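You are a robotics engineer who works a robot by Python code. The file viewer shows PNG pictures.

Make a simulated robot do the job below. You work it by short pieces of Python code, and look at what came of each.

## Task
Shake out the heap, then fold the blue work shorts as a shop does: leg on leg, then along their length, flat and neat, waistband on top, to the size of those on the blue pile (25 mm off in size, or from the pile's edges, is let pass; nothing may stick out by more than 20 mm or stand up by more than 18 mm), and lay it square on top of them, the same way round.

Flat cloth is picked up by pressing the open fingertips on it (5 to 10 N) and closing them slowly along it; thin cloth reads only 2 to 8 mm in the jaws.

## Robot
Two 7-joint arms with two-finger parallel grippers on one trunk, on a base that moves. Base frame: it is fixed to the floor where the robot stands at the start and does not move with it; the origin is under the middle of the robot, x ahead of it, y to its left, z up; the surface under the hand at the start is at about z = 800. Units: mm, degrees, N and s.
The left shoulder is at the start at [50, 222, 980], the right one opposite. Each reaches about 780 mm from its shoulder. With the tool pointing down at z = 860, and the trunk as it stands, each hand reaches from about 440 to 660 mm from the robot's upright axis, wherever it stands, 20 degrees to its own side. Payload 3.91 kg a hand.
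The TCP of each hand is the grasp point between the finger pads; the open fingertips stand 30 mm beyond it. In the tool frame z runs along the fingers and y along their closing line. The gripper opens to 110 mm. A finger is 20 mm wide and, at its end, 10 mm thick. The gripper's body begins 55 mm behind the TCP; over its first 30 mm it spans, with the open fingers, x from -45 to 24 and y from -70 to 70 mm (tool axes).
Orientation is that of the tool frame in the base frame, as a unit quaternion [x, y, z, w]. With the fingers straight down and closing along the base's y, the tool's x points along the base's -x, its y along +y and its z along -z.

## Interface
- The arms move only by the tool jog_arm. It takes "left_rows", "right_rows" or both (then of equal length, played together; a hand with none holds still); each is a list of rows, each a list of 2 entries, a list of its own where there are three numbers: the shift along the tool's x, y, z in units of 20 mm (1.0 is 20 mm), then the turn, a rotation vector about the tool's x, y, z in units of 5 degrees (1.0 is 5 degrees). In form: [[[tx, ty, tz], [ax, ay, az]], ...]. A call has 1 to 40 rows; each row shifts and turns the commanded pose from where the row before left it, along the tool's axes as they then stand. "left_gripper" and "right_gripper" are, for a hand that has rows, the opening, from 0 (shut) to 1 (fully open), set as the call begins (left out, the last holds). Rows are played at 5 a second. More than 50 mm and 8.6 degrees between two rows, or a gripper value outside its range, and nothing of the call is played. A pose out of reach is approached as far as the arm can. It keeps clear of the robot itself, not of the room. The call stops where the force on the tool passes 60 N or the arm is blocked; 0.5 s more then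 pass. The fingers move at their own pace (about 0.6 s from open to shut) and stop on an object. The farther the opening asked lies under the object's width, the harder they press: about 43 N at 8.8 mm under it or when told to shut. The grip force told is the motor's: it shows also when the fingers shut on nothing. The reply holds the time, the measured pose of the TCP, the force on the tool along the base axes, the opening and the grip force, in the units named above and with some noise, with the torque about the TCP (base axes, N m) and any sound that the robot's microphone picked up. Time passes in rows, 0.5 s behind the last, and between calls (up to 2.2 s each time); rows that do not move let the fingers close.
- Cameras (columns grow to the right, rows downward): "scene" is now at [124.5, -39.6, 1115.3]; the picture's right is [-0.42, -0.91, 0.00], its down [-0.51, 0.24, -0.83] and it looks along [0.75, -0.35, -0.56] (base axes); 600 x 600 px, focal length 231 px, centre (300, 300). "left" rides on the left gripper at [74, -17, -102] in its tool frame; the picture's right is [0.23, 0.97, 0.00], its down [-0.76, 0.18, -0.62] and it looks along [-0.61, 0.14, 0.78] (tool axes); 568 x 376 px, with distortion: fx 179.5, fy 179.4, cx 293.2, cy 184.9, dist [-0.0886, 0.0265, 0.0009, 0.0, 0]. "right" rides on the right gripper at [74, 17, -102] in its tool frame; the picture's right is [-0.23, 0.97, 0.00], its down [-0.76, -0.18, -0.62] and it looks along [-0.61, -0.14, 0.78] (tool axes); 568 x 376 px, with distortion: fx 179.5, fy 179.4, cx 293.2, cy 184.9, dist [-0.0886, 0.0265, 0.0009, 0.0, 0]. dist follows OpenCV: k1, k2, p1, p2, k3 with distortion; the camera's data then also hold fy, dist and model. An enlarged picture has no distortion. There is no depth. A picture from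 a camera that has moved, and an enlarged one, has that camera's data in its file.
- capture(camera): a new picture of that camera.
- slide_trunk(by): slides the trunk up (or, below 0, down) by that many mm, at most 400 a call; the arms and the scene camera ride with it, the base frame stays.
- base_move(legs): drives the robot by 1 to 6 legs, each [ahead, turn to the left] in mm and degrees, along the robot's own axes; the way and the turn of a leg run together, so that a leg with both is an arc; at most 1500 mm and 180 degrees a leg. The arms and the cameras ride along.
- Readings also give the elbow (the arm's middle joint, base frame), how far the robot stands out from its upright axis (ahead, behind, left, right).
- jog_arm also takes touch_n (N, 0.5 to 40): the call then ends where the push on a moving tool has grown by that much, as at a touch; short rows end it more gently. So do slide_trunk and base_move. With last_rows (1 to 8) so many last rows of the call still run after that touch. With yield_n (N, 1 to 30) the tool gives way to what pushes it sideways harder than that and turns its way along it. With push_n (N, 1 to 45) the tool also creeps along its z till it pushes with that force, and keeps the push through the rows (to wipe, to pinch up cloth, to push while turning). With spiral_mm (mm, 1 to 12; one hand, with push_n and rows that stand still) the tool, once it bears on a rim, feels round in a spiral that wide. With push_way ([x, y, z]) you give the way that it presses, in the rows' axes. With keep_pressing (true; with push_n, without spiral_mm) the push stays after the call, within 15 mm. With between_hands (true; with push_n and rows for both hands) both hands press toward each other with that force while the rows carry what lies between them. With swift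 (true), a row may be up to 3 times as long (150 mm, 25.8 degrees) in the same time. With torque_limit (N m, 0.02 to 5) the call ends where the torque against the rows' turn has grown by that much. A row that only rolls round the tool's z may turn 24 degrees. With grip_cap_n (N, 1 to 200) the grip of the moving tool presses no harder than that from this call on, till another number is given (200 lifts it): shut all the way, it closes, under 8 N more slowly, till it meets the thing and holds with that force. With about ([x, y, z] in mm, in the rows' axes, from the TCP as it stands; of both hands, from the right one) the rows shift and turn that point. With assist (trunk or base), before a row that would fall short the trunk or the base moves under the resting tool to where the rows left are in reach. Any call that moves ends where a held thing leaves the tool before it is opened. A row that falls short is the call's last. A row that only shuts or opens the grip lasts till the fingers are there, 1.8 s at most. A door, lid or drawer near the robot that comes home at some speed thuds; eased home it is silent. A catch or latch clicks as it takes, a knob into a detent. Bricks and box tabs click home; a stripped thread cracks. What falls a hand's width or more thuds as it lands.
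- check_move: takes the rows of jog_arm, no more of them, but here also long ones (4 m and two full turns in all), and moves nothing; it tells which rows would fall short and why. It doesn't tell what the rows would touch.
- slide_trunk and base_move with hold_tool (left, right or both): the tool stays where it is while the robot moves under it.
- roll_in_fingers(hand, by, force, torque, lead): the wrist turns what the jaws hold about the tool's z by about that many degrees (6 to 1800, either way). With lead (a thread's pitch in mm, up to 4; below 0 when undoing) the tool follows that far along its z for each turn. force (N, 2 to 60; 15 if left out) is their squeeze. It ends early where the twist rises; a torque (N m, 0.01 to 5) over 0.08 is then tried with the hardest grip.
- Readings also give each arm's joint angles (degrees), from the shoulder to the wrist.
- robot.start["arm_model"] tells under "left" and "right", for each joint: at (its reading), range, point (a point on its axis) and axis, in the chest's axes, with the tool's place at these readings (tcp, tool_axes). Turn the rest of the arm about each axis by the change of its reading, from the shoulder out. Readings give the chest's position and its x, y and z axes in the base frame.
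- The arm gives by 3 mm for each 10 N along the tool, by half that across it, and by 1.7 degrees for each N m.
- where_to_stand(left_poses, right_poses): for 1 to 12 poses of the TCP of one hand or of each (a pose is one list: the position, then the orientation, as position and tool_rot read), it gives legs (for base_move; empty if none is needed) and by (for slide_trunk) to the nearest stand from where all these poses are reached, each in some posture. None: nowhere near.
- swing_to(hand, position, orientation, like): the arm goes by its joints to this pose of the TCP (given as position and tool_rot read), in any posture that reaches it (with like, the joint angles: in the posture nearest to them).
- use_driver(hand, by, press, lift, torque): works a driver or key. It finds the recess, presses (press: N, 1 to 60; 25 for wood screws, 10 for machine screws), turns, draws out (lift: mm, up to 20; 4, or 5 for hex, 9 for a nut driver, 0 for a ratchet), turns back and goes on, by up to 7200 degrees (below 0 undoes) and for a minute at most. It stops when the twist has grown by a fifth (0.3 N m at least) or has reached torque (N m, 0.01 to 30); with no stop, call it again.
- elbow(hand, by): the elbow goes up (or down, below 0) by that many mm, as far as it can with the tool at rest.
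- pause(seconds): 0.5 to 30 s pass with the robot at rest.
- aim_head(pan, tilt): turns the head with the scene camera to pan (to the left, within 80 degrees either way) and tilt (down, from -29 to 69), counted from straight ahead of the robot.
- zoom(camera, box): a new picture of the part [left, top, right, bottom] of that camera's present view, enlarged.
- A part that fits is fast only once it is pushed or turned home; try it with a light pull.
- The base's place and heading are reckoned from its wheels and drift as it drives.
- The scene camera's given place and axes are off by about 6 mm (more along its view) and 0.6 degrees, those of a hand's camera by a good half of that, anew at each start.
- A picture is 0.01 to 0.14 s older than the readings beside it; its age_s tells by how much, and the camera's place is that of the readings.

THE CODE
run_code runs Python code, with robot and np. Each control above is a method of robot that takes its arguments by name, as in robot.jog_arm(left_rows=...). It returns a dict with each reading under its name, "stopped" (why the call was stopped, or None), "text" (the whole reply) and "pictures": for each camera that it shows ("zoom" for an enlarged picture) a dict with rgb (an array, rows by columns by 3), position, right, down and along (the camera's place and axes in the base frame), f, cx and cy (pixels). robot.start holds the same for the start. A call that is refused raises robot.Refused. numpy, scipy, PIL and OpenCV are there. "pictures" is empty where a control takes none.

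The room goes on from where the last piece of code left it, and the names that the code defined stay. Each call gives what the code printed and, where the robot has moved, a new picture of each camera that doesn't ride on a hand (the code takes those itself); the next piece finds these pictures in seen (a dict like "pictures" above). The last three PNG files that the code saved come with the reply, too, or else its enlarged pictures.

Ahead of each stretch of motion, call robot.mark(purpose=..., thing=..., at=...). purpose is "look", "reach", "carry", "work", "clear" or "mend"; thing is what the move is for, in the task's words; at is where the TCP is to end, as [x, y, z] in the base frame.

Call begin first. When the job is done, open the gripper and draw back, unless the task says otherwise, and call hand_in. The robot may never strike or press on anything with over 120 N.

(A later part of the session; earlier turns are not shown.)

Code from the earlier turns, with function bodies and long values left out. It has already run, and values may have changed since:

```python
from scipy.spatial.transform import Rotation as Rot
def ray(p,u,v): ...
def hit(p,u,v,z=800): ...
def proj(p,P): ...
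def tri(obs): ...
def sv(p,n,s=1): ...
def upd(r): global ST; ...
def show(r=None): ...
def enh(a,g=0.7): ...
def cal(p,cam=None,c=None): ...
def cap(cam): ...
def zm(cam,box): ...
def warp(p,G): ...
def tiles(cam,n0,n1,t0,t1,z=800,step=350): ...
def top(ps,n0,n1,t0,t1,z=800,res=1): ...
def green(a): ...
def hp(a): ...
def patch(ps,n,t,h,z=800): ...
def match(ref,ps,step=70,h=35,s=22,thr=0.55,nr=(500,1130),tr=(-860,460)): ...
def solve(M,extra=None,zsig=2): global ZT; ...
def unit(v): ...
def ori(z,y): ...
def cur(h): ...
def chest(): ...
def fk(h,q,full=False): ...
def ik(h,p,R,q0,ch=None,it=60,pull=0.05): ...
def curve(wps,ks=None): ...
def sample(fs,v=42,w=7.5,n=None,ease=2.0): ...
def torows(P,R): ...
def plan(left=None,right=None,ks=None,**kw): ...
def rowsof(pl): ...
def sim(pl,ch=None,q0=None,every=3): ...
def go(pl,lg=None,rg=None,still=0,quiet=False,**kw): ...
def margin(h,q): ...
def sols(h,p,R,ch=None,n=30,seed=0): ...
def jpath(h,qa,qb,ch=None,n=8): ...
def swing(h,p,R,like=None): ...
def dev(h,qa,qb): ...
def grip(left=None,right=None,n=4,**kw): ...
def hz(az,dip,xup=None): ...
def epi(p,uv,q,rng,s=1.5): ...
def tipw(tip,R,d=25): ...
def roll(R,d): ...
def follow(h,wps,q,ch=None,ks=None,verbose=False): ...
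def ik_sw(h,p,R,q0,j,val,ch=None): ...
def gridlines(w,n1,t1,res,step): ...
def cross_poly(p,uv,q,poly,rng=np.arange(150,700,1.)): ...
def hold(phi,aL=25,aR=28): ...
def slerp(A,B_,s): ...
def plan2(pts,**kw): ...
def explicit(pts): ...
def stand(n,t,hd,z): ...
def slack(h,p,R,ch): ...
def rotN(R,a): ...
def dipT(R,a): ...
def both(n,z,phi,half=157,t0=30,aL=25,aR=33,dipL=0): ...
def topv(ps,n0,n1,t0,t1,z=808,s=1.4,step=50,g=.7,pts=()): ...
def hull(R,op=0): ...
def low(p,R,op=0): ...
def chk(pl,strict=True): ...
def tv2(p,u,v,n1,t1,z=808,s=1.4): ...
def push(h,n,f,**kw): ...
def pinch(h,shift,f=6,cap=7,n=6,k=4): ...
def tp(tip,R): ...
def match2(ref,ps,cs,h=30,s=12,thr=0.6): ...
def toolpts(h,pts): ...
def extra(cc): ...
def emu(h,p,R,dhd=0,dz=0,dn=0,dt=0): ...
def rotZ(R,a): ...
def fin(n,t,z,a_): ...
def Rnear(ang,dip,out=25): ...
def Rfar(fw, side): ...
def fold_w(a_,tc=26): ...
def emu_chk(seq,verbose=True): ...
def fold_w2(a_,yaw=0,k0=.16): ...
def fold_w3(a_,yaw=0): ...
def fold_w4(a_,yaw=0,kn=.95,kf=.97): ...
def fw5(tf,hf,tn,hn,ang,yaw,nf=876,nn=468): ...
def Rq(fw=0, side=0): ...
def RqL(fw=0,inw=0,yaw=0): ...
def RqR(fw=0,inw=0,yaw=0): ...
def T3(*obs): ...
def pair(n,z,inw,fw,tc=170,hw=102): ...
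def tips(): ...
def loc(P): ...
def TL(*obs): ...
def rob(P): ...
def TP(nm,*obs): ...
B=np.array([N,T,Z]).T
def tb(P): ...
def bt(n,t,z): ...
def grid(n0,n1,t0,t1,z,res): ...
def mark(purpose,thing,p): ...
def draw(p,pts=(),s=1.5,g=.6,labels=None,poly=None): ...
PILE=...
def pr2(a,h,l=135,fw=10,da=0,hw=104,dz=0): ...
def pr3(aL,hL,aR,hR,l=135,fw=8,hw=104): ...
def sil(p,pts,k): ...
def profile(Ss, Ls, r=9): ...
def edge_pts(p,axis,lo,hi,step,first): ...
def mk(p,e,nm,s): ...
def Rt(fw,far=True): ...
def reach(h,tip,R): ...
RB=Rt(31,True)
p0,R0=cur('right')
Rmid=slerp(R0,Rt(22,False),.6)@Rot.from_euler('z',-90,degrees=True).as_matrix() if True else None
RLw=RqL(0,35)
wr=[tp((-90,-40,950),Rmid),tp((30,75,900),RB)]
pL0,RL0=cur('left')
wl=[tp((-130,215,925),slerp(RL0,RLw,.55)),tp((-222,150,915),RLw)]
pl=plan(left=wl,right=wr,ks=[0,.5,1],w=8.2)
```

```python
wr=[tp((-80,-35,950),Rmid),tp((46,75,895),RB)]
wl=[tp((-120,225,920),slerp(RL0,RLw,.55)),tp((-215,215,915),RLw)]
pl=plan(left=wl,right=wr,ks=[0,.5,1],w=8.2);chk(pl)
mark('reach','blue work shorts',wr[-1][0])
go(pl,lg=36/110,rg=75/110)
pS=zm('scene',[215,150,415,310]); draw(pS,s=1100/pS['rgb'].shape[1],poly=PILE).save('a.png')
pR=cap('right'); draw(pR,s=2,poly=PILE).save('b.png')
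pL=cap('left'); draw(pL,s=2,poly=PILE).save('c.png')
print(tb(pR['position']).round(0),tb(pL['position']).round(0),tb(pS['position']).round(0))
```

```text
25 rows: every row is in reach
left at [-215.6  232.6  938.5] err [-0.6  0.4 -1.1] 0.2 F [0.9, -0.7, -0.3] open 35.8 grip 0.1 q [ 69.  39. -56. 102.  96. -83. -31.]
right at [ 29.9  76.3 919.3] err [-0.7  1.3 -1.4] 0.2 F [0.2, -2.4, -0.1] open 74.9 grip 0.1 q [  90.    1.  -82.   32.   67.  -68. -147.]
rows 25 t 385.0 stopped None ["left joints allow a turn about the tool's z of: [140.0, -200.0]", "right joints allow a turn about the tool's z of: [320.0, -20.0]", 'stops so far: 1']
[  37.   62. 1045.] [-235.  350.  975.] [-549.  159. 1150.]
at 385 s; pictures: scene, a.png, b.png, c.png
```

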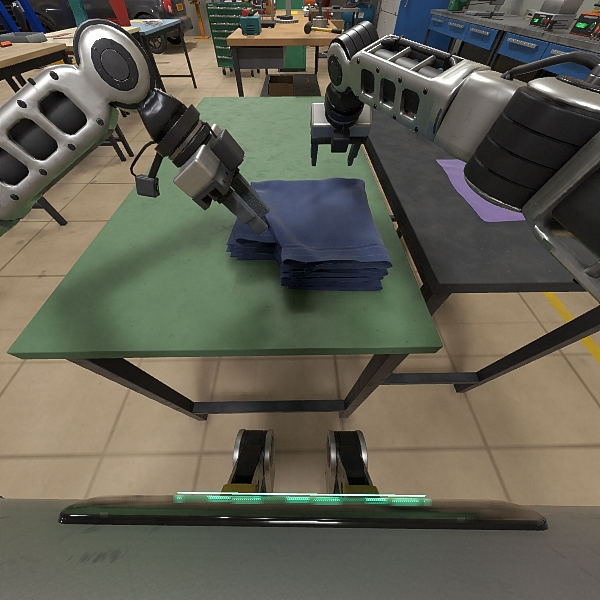

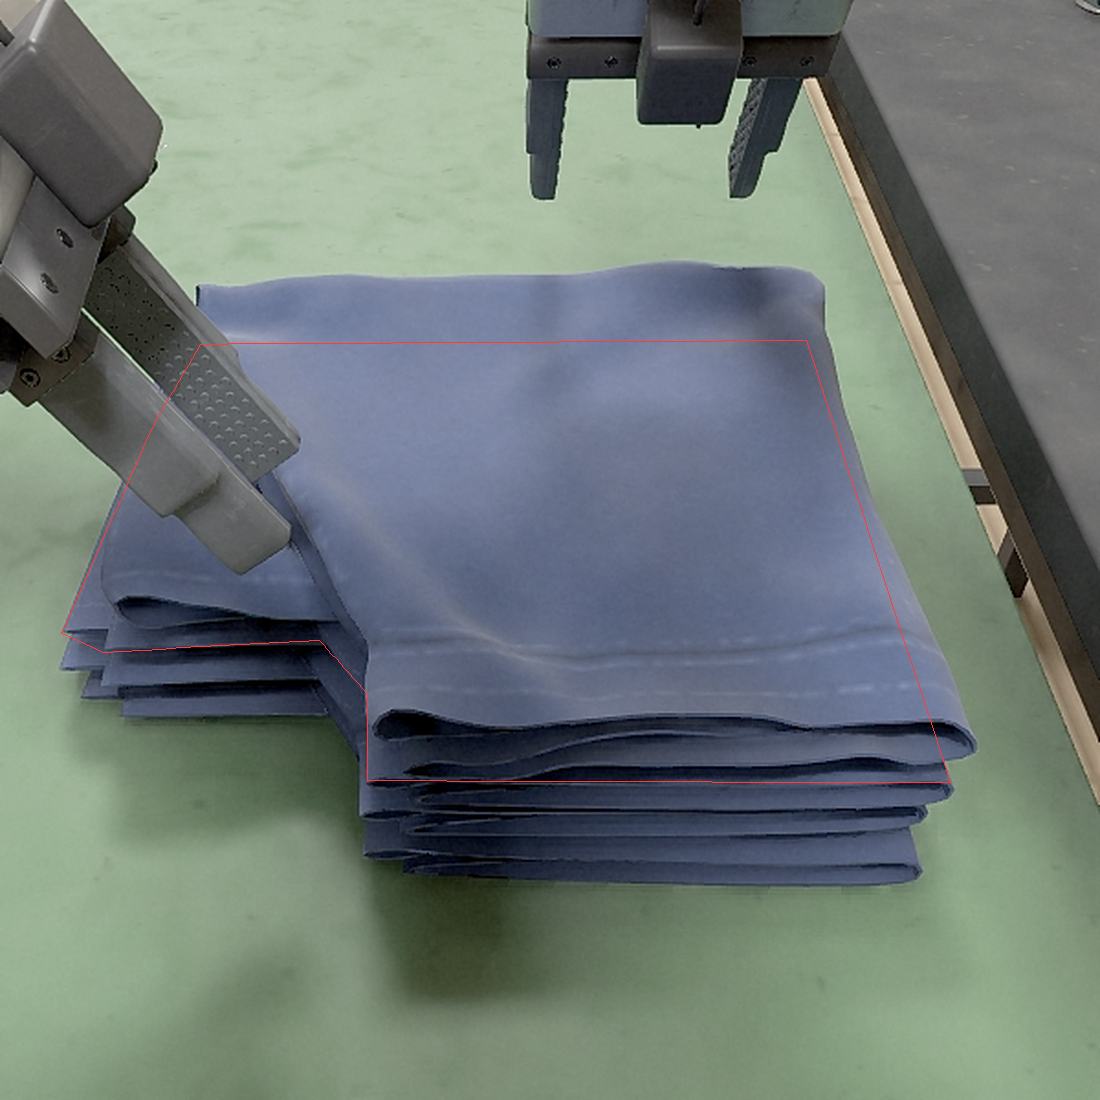

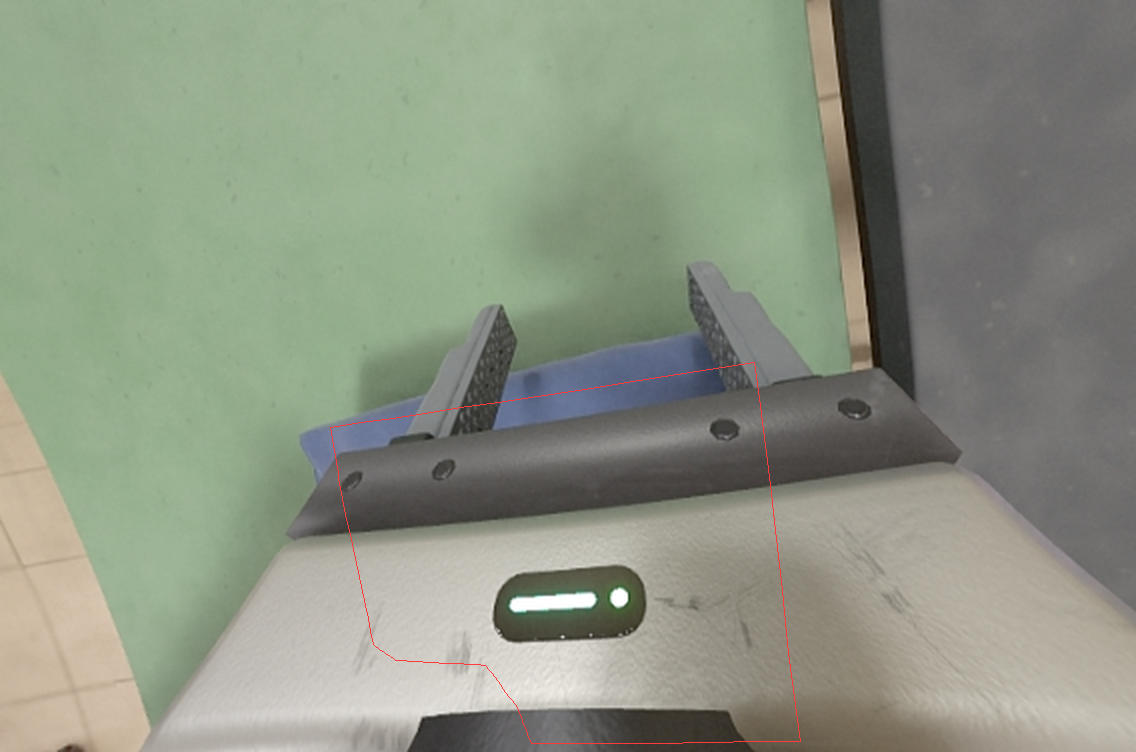

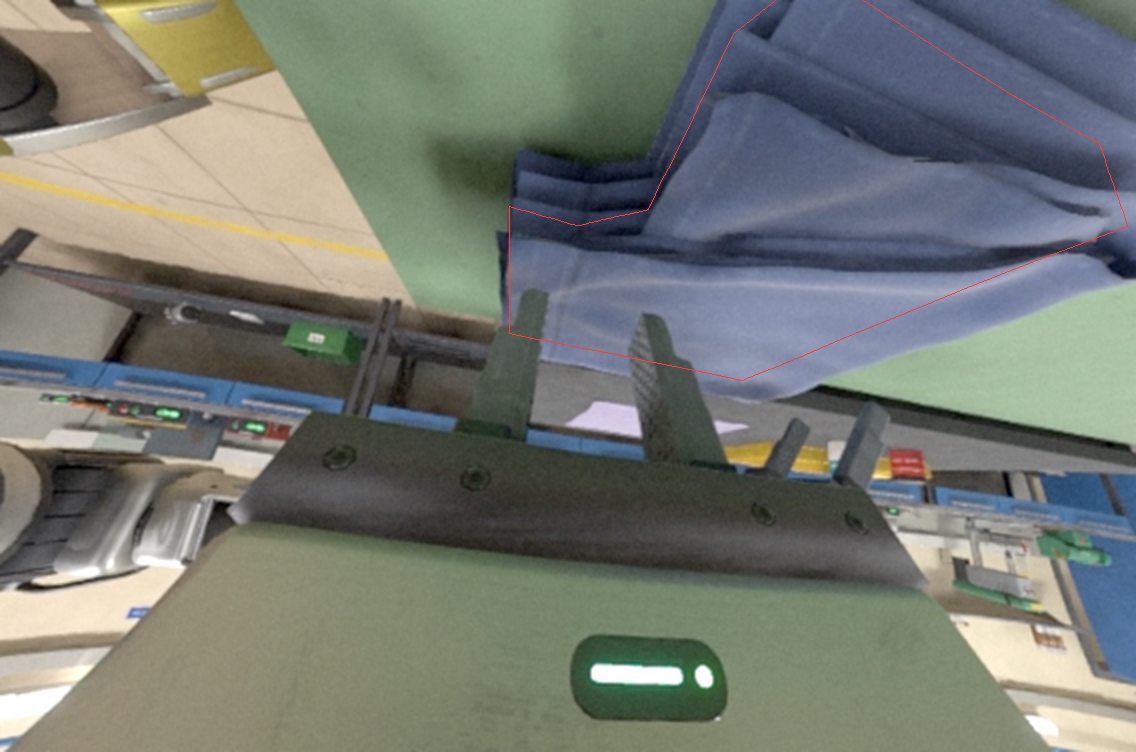

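```python
def foldR(box=(140,130,420,260),nm='a.png',z=858):
    p=zm('right',box);H,W=p['rgb'].shape[:2]
    e=edge_pts(p,0,10,W-10,14,True);mk(p,e,nm,1100/W)
    o=tb(p['position']);out=[]
    for u,v in e:
        d=B.T@ray(p,u,v);P=o+d*(z-o[2])/d[2];out.append((int(round(P[1])),round(float(P[0]),1)))
    print('cam',o.round(0),out);return p
pF0=foldR()
pS0=zm('scene',[215,150,415,310])
pW0=zm('scene',[270,230,400,300]); draw(pW0,s=1100/pW0['rgb'].shape[1],poly=PILE).save('b.png')
pL0_=zm('left',[230,0,568,220]); draw(pL0_,s=1100/pL0_['rgb'].shape[1],poly=PILE).save('c.png')
```

```text
cam [  37.   62. 1045.] [(281, 4.5), (270, 6.8), (259, 7.7), (249, 8.8), (238, 9.8), (228, 11.2), (218, 12.4), (208, 13.4), (199, 14.3), (189, 15.1), (126, 19.5), (118, 20.3), (110, 20.9), (101, 21.2), (93, 21.6), (85, 22.5), (77, 23.2), (69, 23.3), (62, 23.1), (54, 22.9), (47, 23.2), (39, 23.5), (32, 23.6)]
at 385 s; pictures: a.png, b.png, c.png
```

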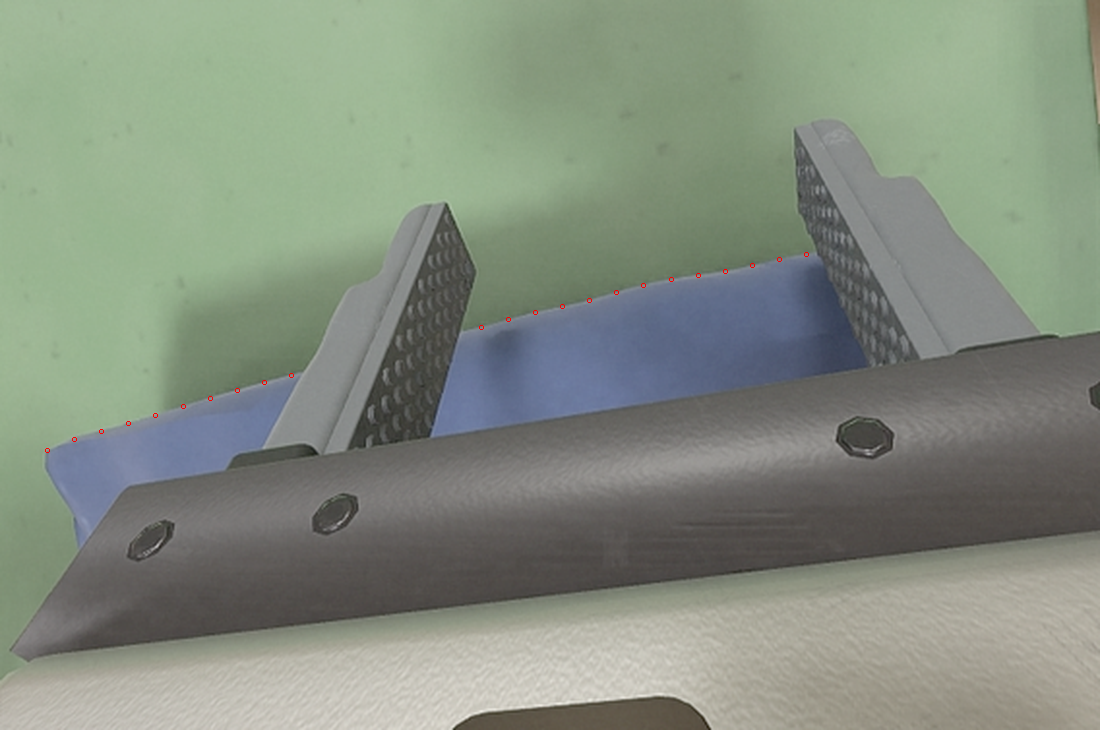

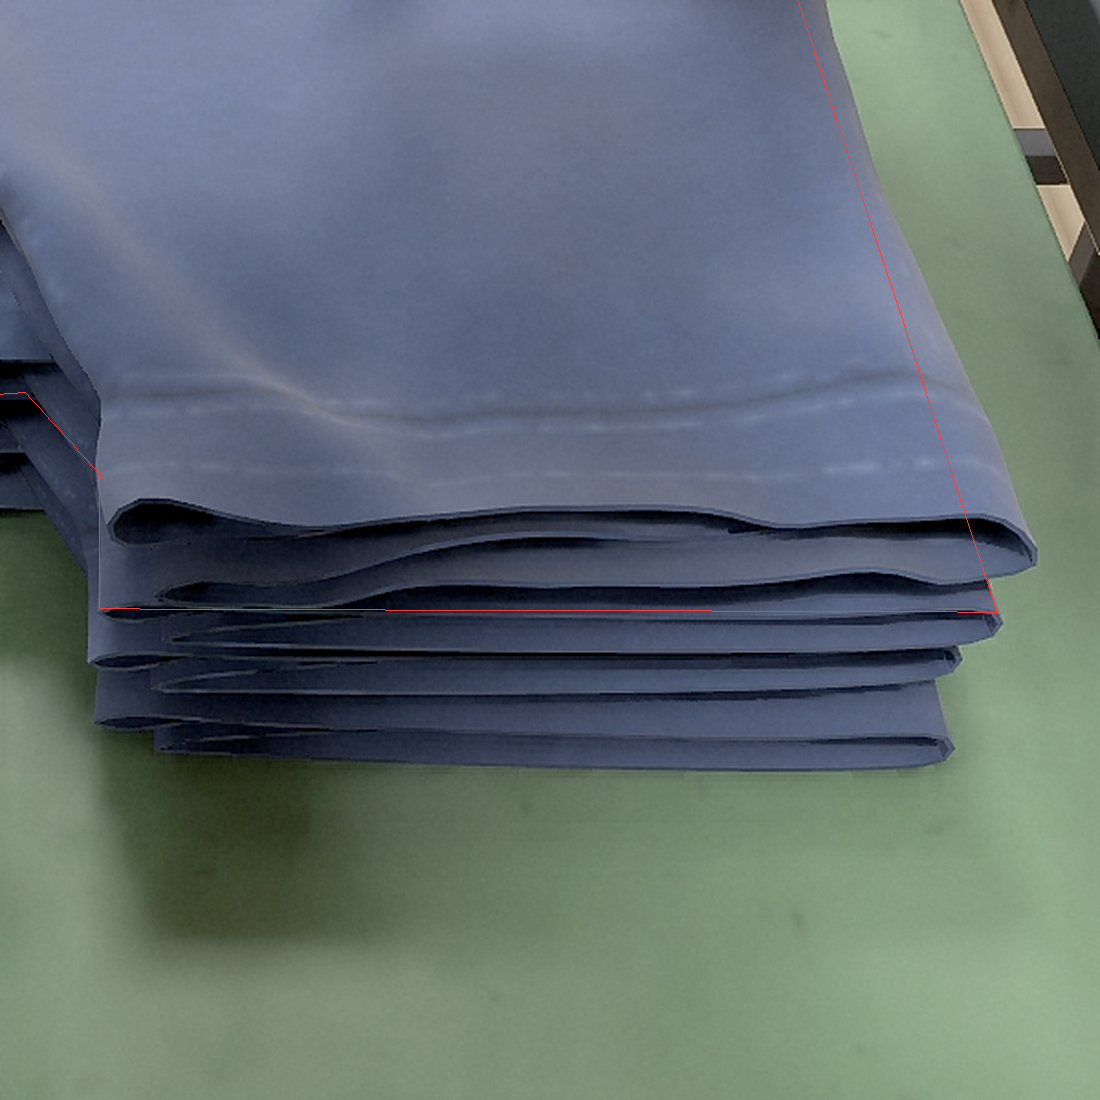

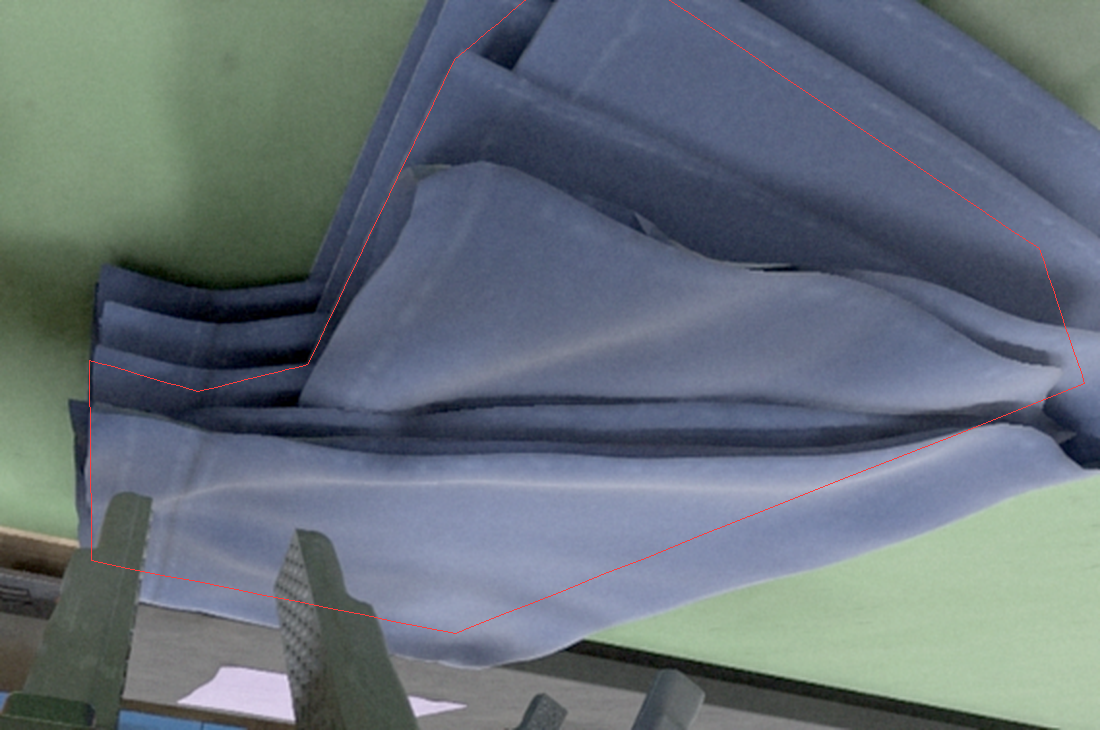

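```python
w=[tp((50,74,868),RB),tp((48,74,846),RB)]
pl=plan(right=w,n=6,ease=1.5);chk(pl)
mark('reach','blue work shorts',w[-1][0]);go(pl)
w=[tp((35,74,846),RB)]
pl=plan(right=w,n=7,ease=1);mark('work','blue work shorts',w[-1][0]);go(pl)
pF1=foldR()
pS1=zm('scene',[215,150,415,310]); draw(pS1,s=1100/pS1['rgb'].shape[1],poly=PILE).save('b.png')
pL1_=zm('left',[230,0,568,220]); draw(pL1_,s=1100/pL1_['rgb'].shape[1],poly=PILE).save('c.png')
print(tips())
```

```text
6 rows: every row is in reach
right at [ 32.8  73.2 872.2] err [ 0.2 -0.8  0.5] 0.1 F [-0.9, -1.6, 1.0] open 74.9 grip 0.1 q [  85.   -0.  -82.   30.   65.  -63. -147.]
rows 6 t 386.4 stopped None ["right joints allow a turn about the tool's z of: [320.0, -20.0]", 'stops so far: 1']
right at [ 20.3  73.9 871. ] err [ 0.7 -0.1 -0.7] 0.1 F [-0.5, -0.9, 1.1] open 74.9 grip 0.1 q [  85.    4.  -83.   40.   63.  -65. -142.]
rows 7 t 388.1 stopped None ["right joints allow a turn about the tool's z of: [330.0, -30.0]", 'stops so far: 1']
cam [ 27.  60. 997.] [(227, 11.2), (219, 12.0), (211, 12.8), (203, 13.5), (196, 14.1), (188, 14.5), (181, 14.8), (174, 15.0), (166, 15.5), (159, 15.8), (153, 16.0), (107, 18.0), (100, 18.4), (94, 18.9), (88, 19.5), (82, 20.1), (76, 20.2), (70, 20.0), (65, 19.8), (59, 19.5), (53, 19.3), (48, 19.0), (43, 18.5), (37, 18.6), (6, 16.2), (2, 14.3), (-3, 12.1), (-8, 8.1)]
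[array([-215.36677953,  215.26534571,  913.81203481]), array([ 35.67371797,  73.82350928, 845.25749663])]
at 388 s; pictures: scene, a.png, b.png, c.png
```

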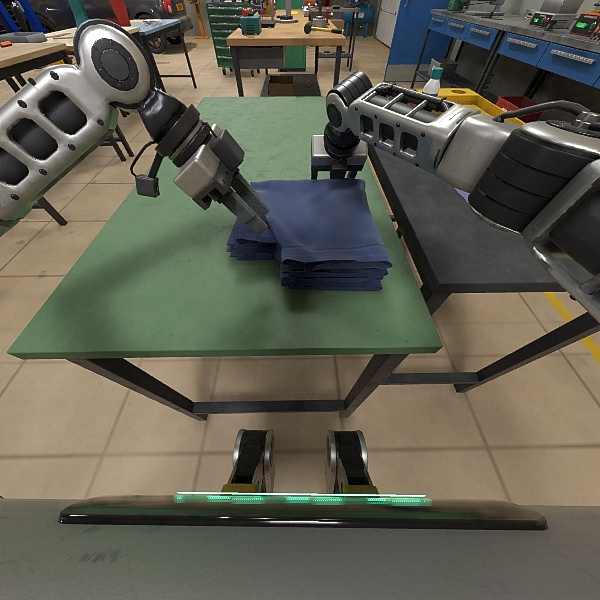

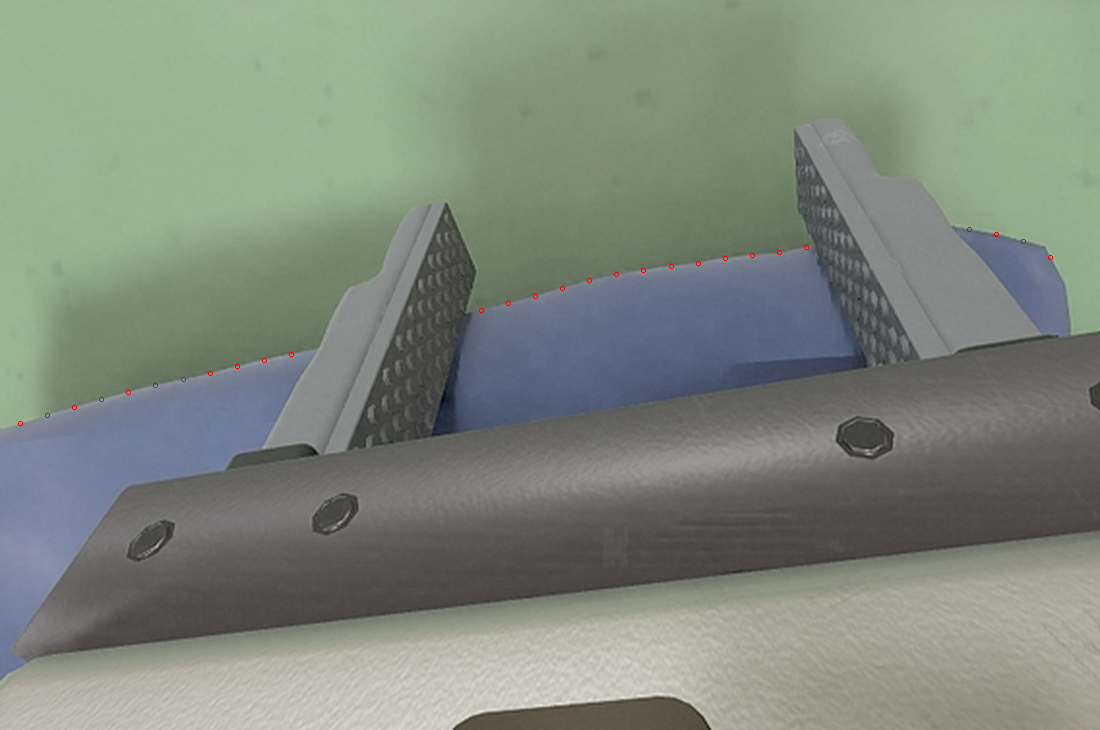

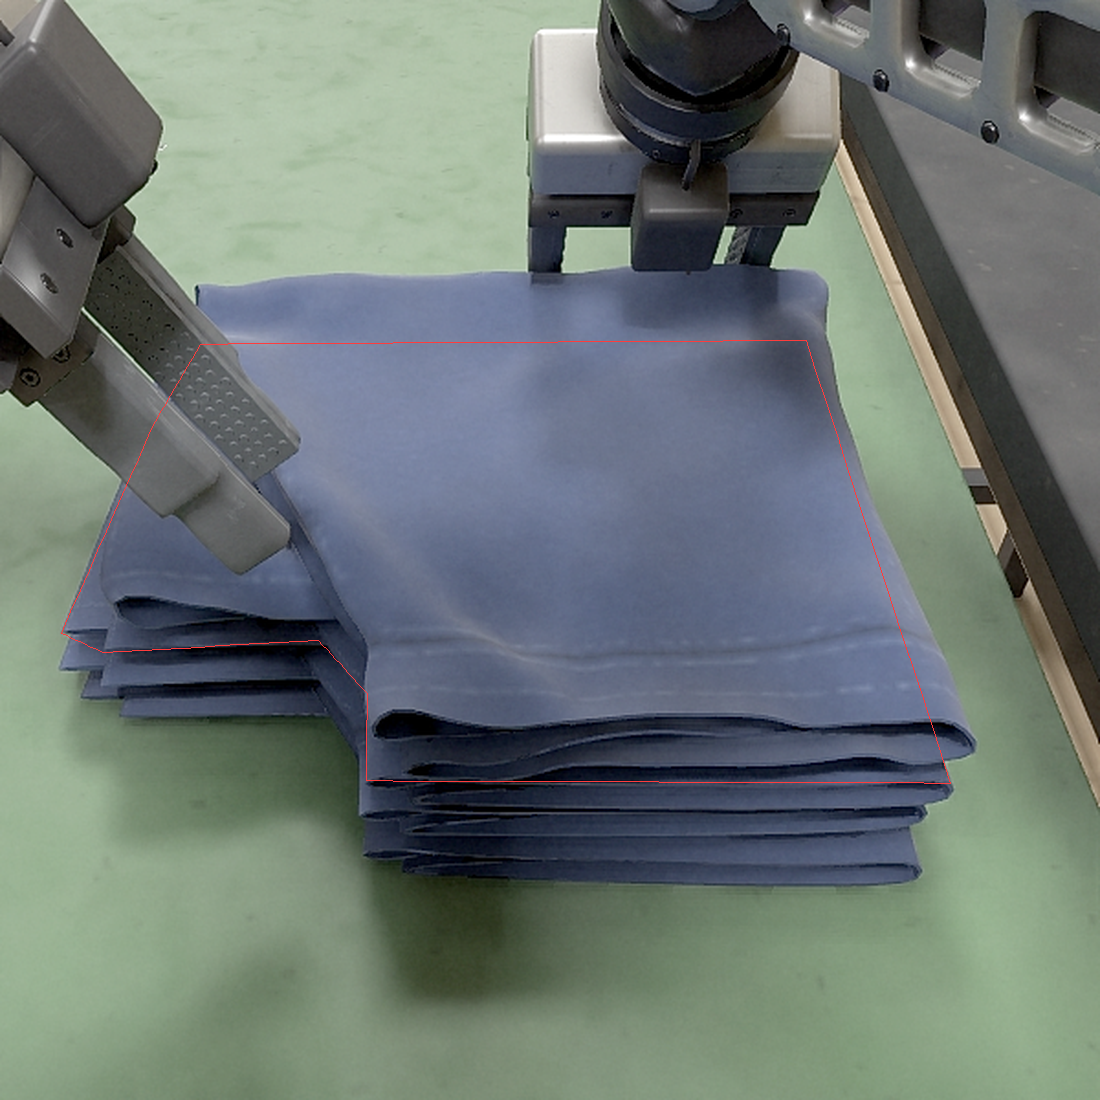

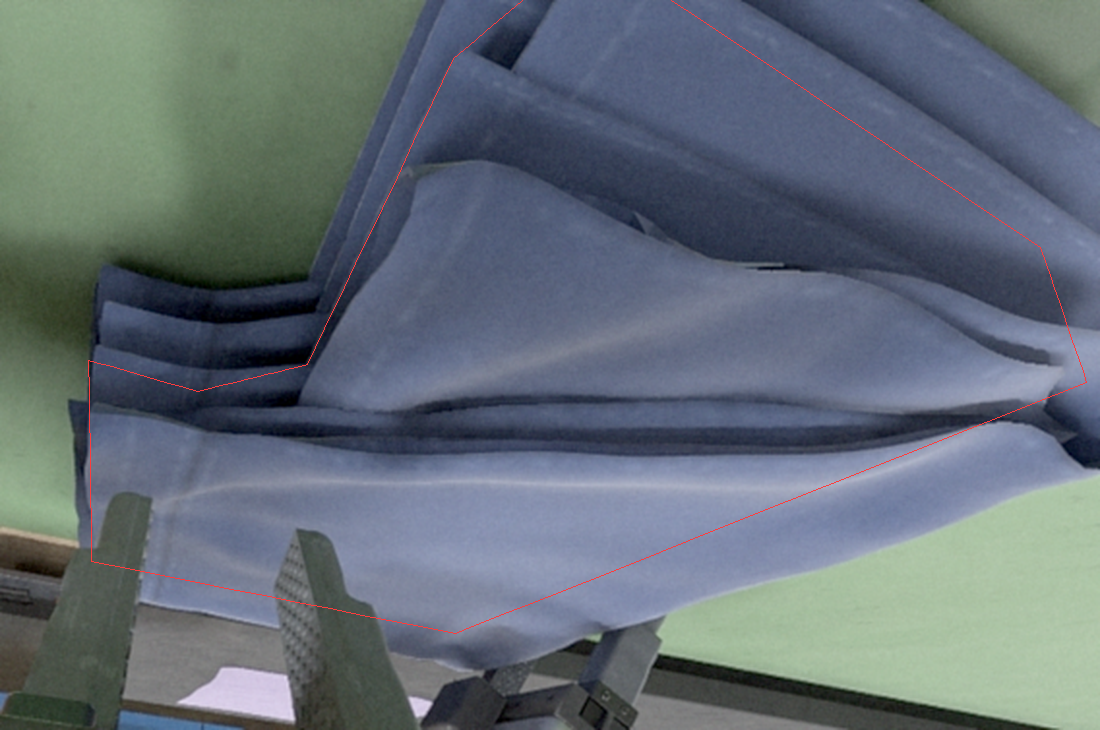

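```python
w=[tp((26,74,846),RB)]
pl=plan(right=w,n=6,ease=1);mark('work','blue work shorts',w[-1][0]);go(pl)
pF2=foldR()
pS2=zm('scene',[215,150,415,310]); draw(pS2,s=1100/pS2['rgb'].shape[1],poly=PILE).save('b.png')
pL2_=zm('left',[230,0,568,220]); draw(pL2_,s=1100/pL2_['rgb'].shape[1],poly=PILE).save('c.png')
print(tips())
```

```text
right at [ 10.   74.  872.5] err [-0.6  0.   0.8] 0.5 F [0.0, -1.1, 0.7] open 74.9 grip 0.1 q [  86.    8.  -87.   47.   64.  -65. -137.]
rows 6 t 389.5 stopped None ["right joints allow a turn about the tool's z of: [340.0, -30.0]", 'stops so far: 1']
cam [ 15.  60. 998.] [(226, 9.6), (218, 10.1), (210, 10.5), (203, 10.9), (195, 11.1), (187, 11.5), (180, 11.7), (173, 11.8), (166, 11.7), (159, 11.9), (152, 12.4), (145, 12.6), (107, 9.5), (100, 10.3), (94, 11.2), (88, 12.1), (82, 12.9), (76, 13.5), (70, 14.0), (64, 14.3), (58, 14.5), (53, 14.0), (47, 13.0), (42, 12.0), (6, 6.5), (1, 4.7), (-4, 3.8), (-8, 2.5), (-12, -9.4)]
[array([-215.32341362,  215.17523801,  913.81203481]), array([ 25.6543386 ,  73.99754577, 846.91813791])]
at 390 s; pictures: scene, a.png, b.png, c.png
```

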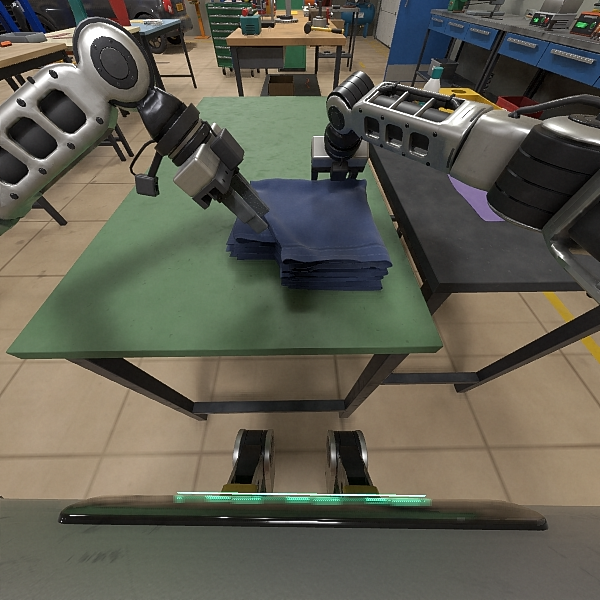

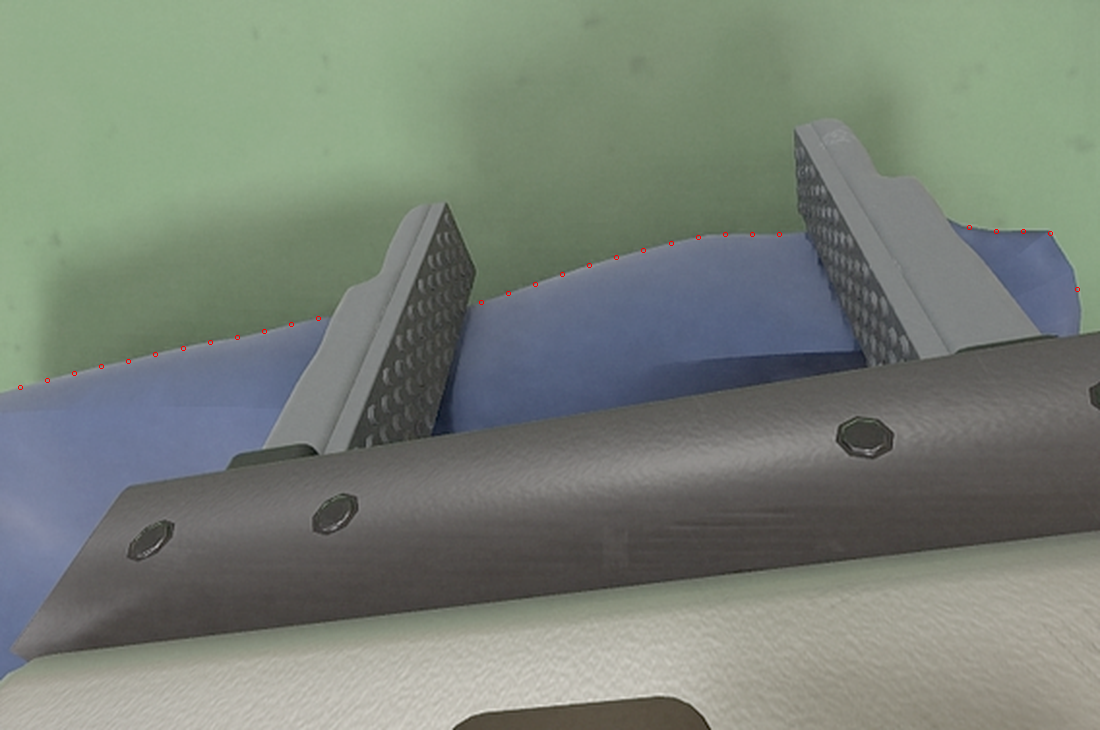

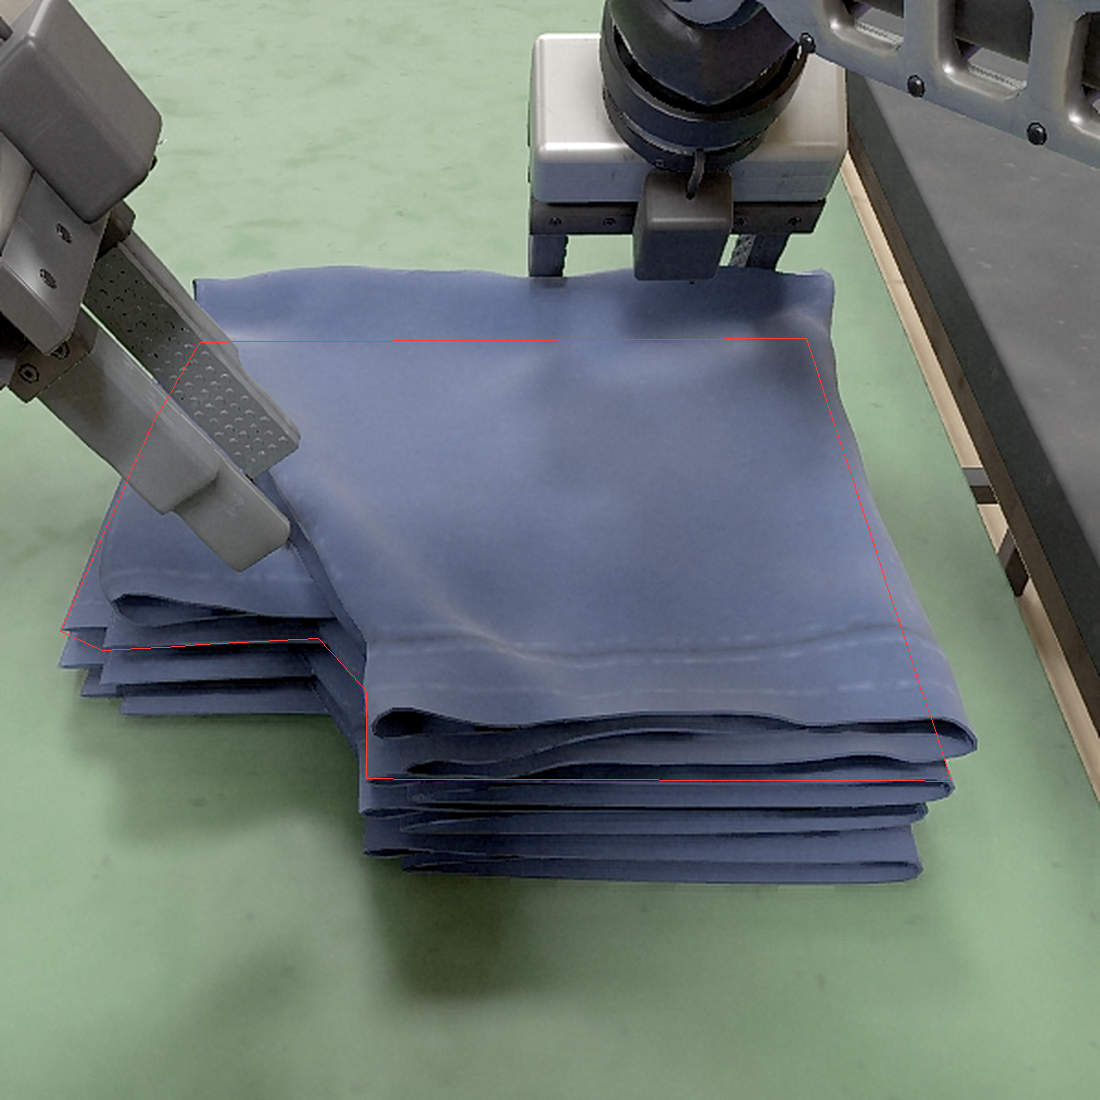

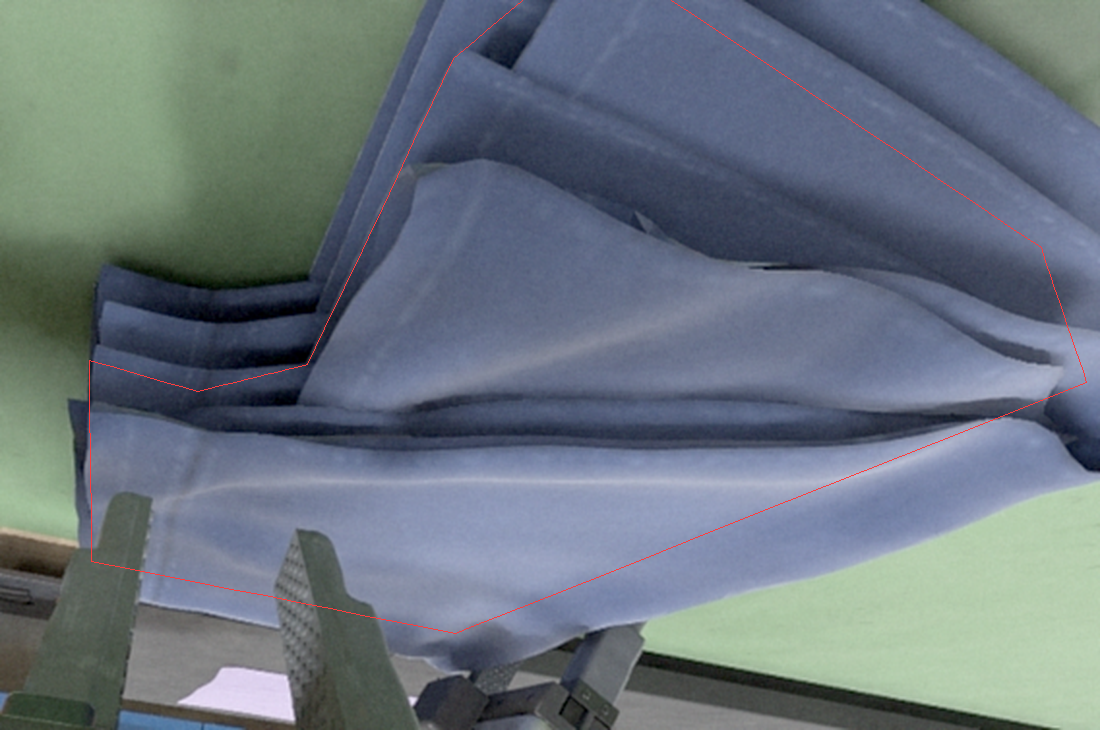

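```python
def silS(box=(240,160,380,215),nm=None):
    p=zm('scene',box);H,W=p['rgb'].shape[:2]
    e=edge_pts(p,0,6,W-6,10,True)
    if nm: mk(p,e,nm,1100/W)
    return p,e
def rays(p,e): return [(tb(p['position']),B.T@ray(p,u,v)) for u,v in e]
def silS_from(p):
    H,W=p['rgb'].shape[:2];return edge_pts(p,0,100,W-100,6,True)
def prof(pS_,pR_,r=10):
    H,W=pR_['rgb'].shape[:2]
    eR=edge_pts(pR_,0,10,W-10,7,True);o=tb(pR_['position'])
    PR=np.array([o+d*(858-o[2])/d[2] for _,d in rays(pR_,eR)]);PR=PR[np.argsort(PR[:,1])]
    eS=silS_from(pS_);o=tb(pS_['position'])
    PS=np.array([o+d*(870-o[2])/d[2] for _,d in rays(pS_,eS)]);PS=PS[(PS[:,0]>-30)&(PS[:,0]<45)];PS=PS[np.argsort(PS[:,1])]
    out=[]
    for l in range(0,261,20):
        if np.abs(PS[:,1]-l).min()>8: continue
        af=np.interp(l,PR[:,1],PR[:,0]);a=np.interp(l,PS[:,1],PS[:,0])
        v=unit([a-o[0],870-o[2]]);n_=np.array([-v[1],v[0]])
        zc=(n_@[a,870]-r-n_[0]*(af-r))/n_[1]
        out.append((l,int(round(af)),int(round(zc+r))))
    return out
for a,b in((pS0,pF0),(pS1,pF1),(pS2,pF2)): print(prof(a,b))
```

```text
[(0, 24, 866), (20, 24, 871), (40, 24, 872), (60, 23, 873), (80, 23, 872), (100, 21, 869), (120, 20, 869), (140, 19, 870), (160, 17, 870), (180, 16, 871), (200, 14, 872), (220, 12, 873), (240, 10, 872), (260, 8, 871)]
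[(0, 14, 873), (20, 17, 873), (40, 19, 874), (80, 20, 873), (100, 18, 871), (120, 17, 871), (140, 16, 872), (160, 16, 871), (180, 15, 872), (200, 14, 873), (220, 12, 873), (240, 11, 872), (260, 11, 869)]
[(0, 4, 877), (20, 9, 875), (40, 12, 875), (80, 13, 875), (100, 10, 873), (120, 11, 872), (140, 12, 873), (160, 12, 874), (180, 12, 875), (200, 11, 877), (220, 10, 877), (240, 10, 875), (260, 10, 872)]
at 390 s; pictures: none, as the robot has not moved
```

```python
w=[tp((36,74,858),RB),tp((38,85,895),RB)]
pl=plan(right=w,n=7,ease=1.5);chk(pl);mark('clear','blue work shorts',w[-1][0]);go(pl,still=2)
pF3=foldR()
pS3=zm('scene',[215,150,415,310]); draw(pS3,s=1100/pS3['rgb'].shape[1],poly=PILE).save('b.png')
pL3_=zm('left',[230,0,568,220]); draw(pL3_,s=1100/pL3_['rgb'].shape[1],poly=PILE).save('c.png')
print(prof(pS3,pF3))
```

```text
7 rows: every row is in reach
right at [ 22.7  85.4 920. ] err [ 0.2  0.4 -0.7] 0.0 F [1.1, -2.8, 0.6] open 74.9 grip 0.0 q [  90.    2.  -83.   36.   67.  -69. -144.]
rows 9 t 391.4 stopped None ['left_mean force: [1.72, 1.25, -1.19]', 'right_mean force: [0.82, -2.75, 0.01]', "right joints allow a turn about the tool's z of: [320.0, -30.0]", 'stops so far: 1']
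cam [  29.   71. 1046.] [(278, 5.4), (267, 7.2), (257, 7.9), (247, 8.7), (236, 10.1), (226, 11.4), (216, 12.4), (207, 13.2), (197, 14.1), (135, 17.6), (126, 17.6), (118, 17.6), (110, 18.2), (102, 18.9), (93, 19.7), (86, 20.3), (78, 20.6), (70, 20.4), (63, 20.2), (55, 19.9), (48, 19.3), (41, 18.3), (-7, 9.6)]
[(0, 12, 875), (20, 15, 876), (40, 18, 876), (60, 20, 875), (80, 21, 873), (100, 19, 871), (120, 18, 871), (140, 17, 871), (160, 16, 871), (180, 15, 871), (200, 14, 872), (220, 12, 873), (240, 10, 872), (260, 8, 871)]
at 391 s; pictures: scene, a.png, b.png, c.png
```

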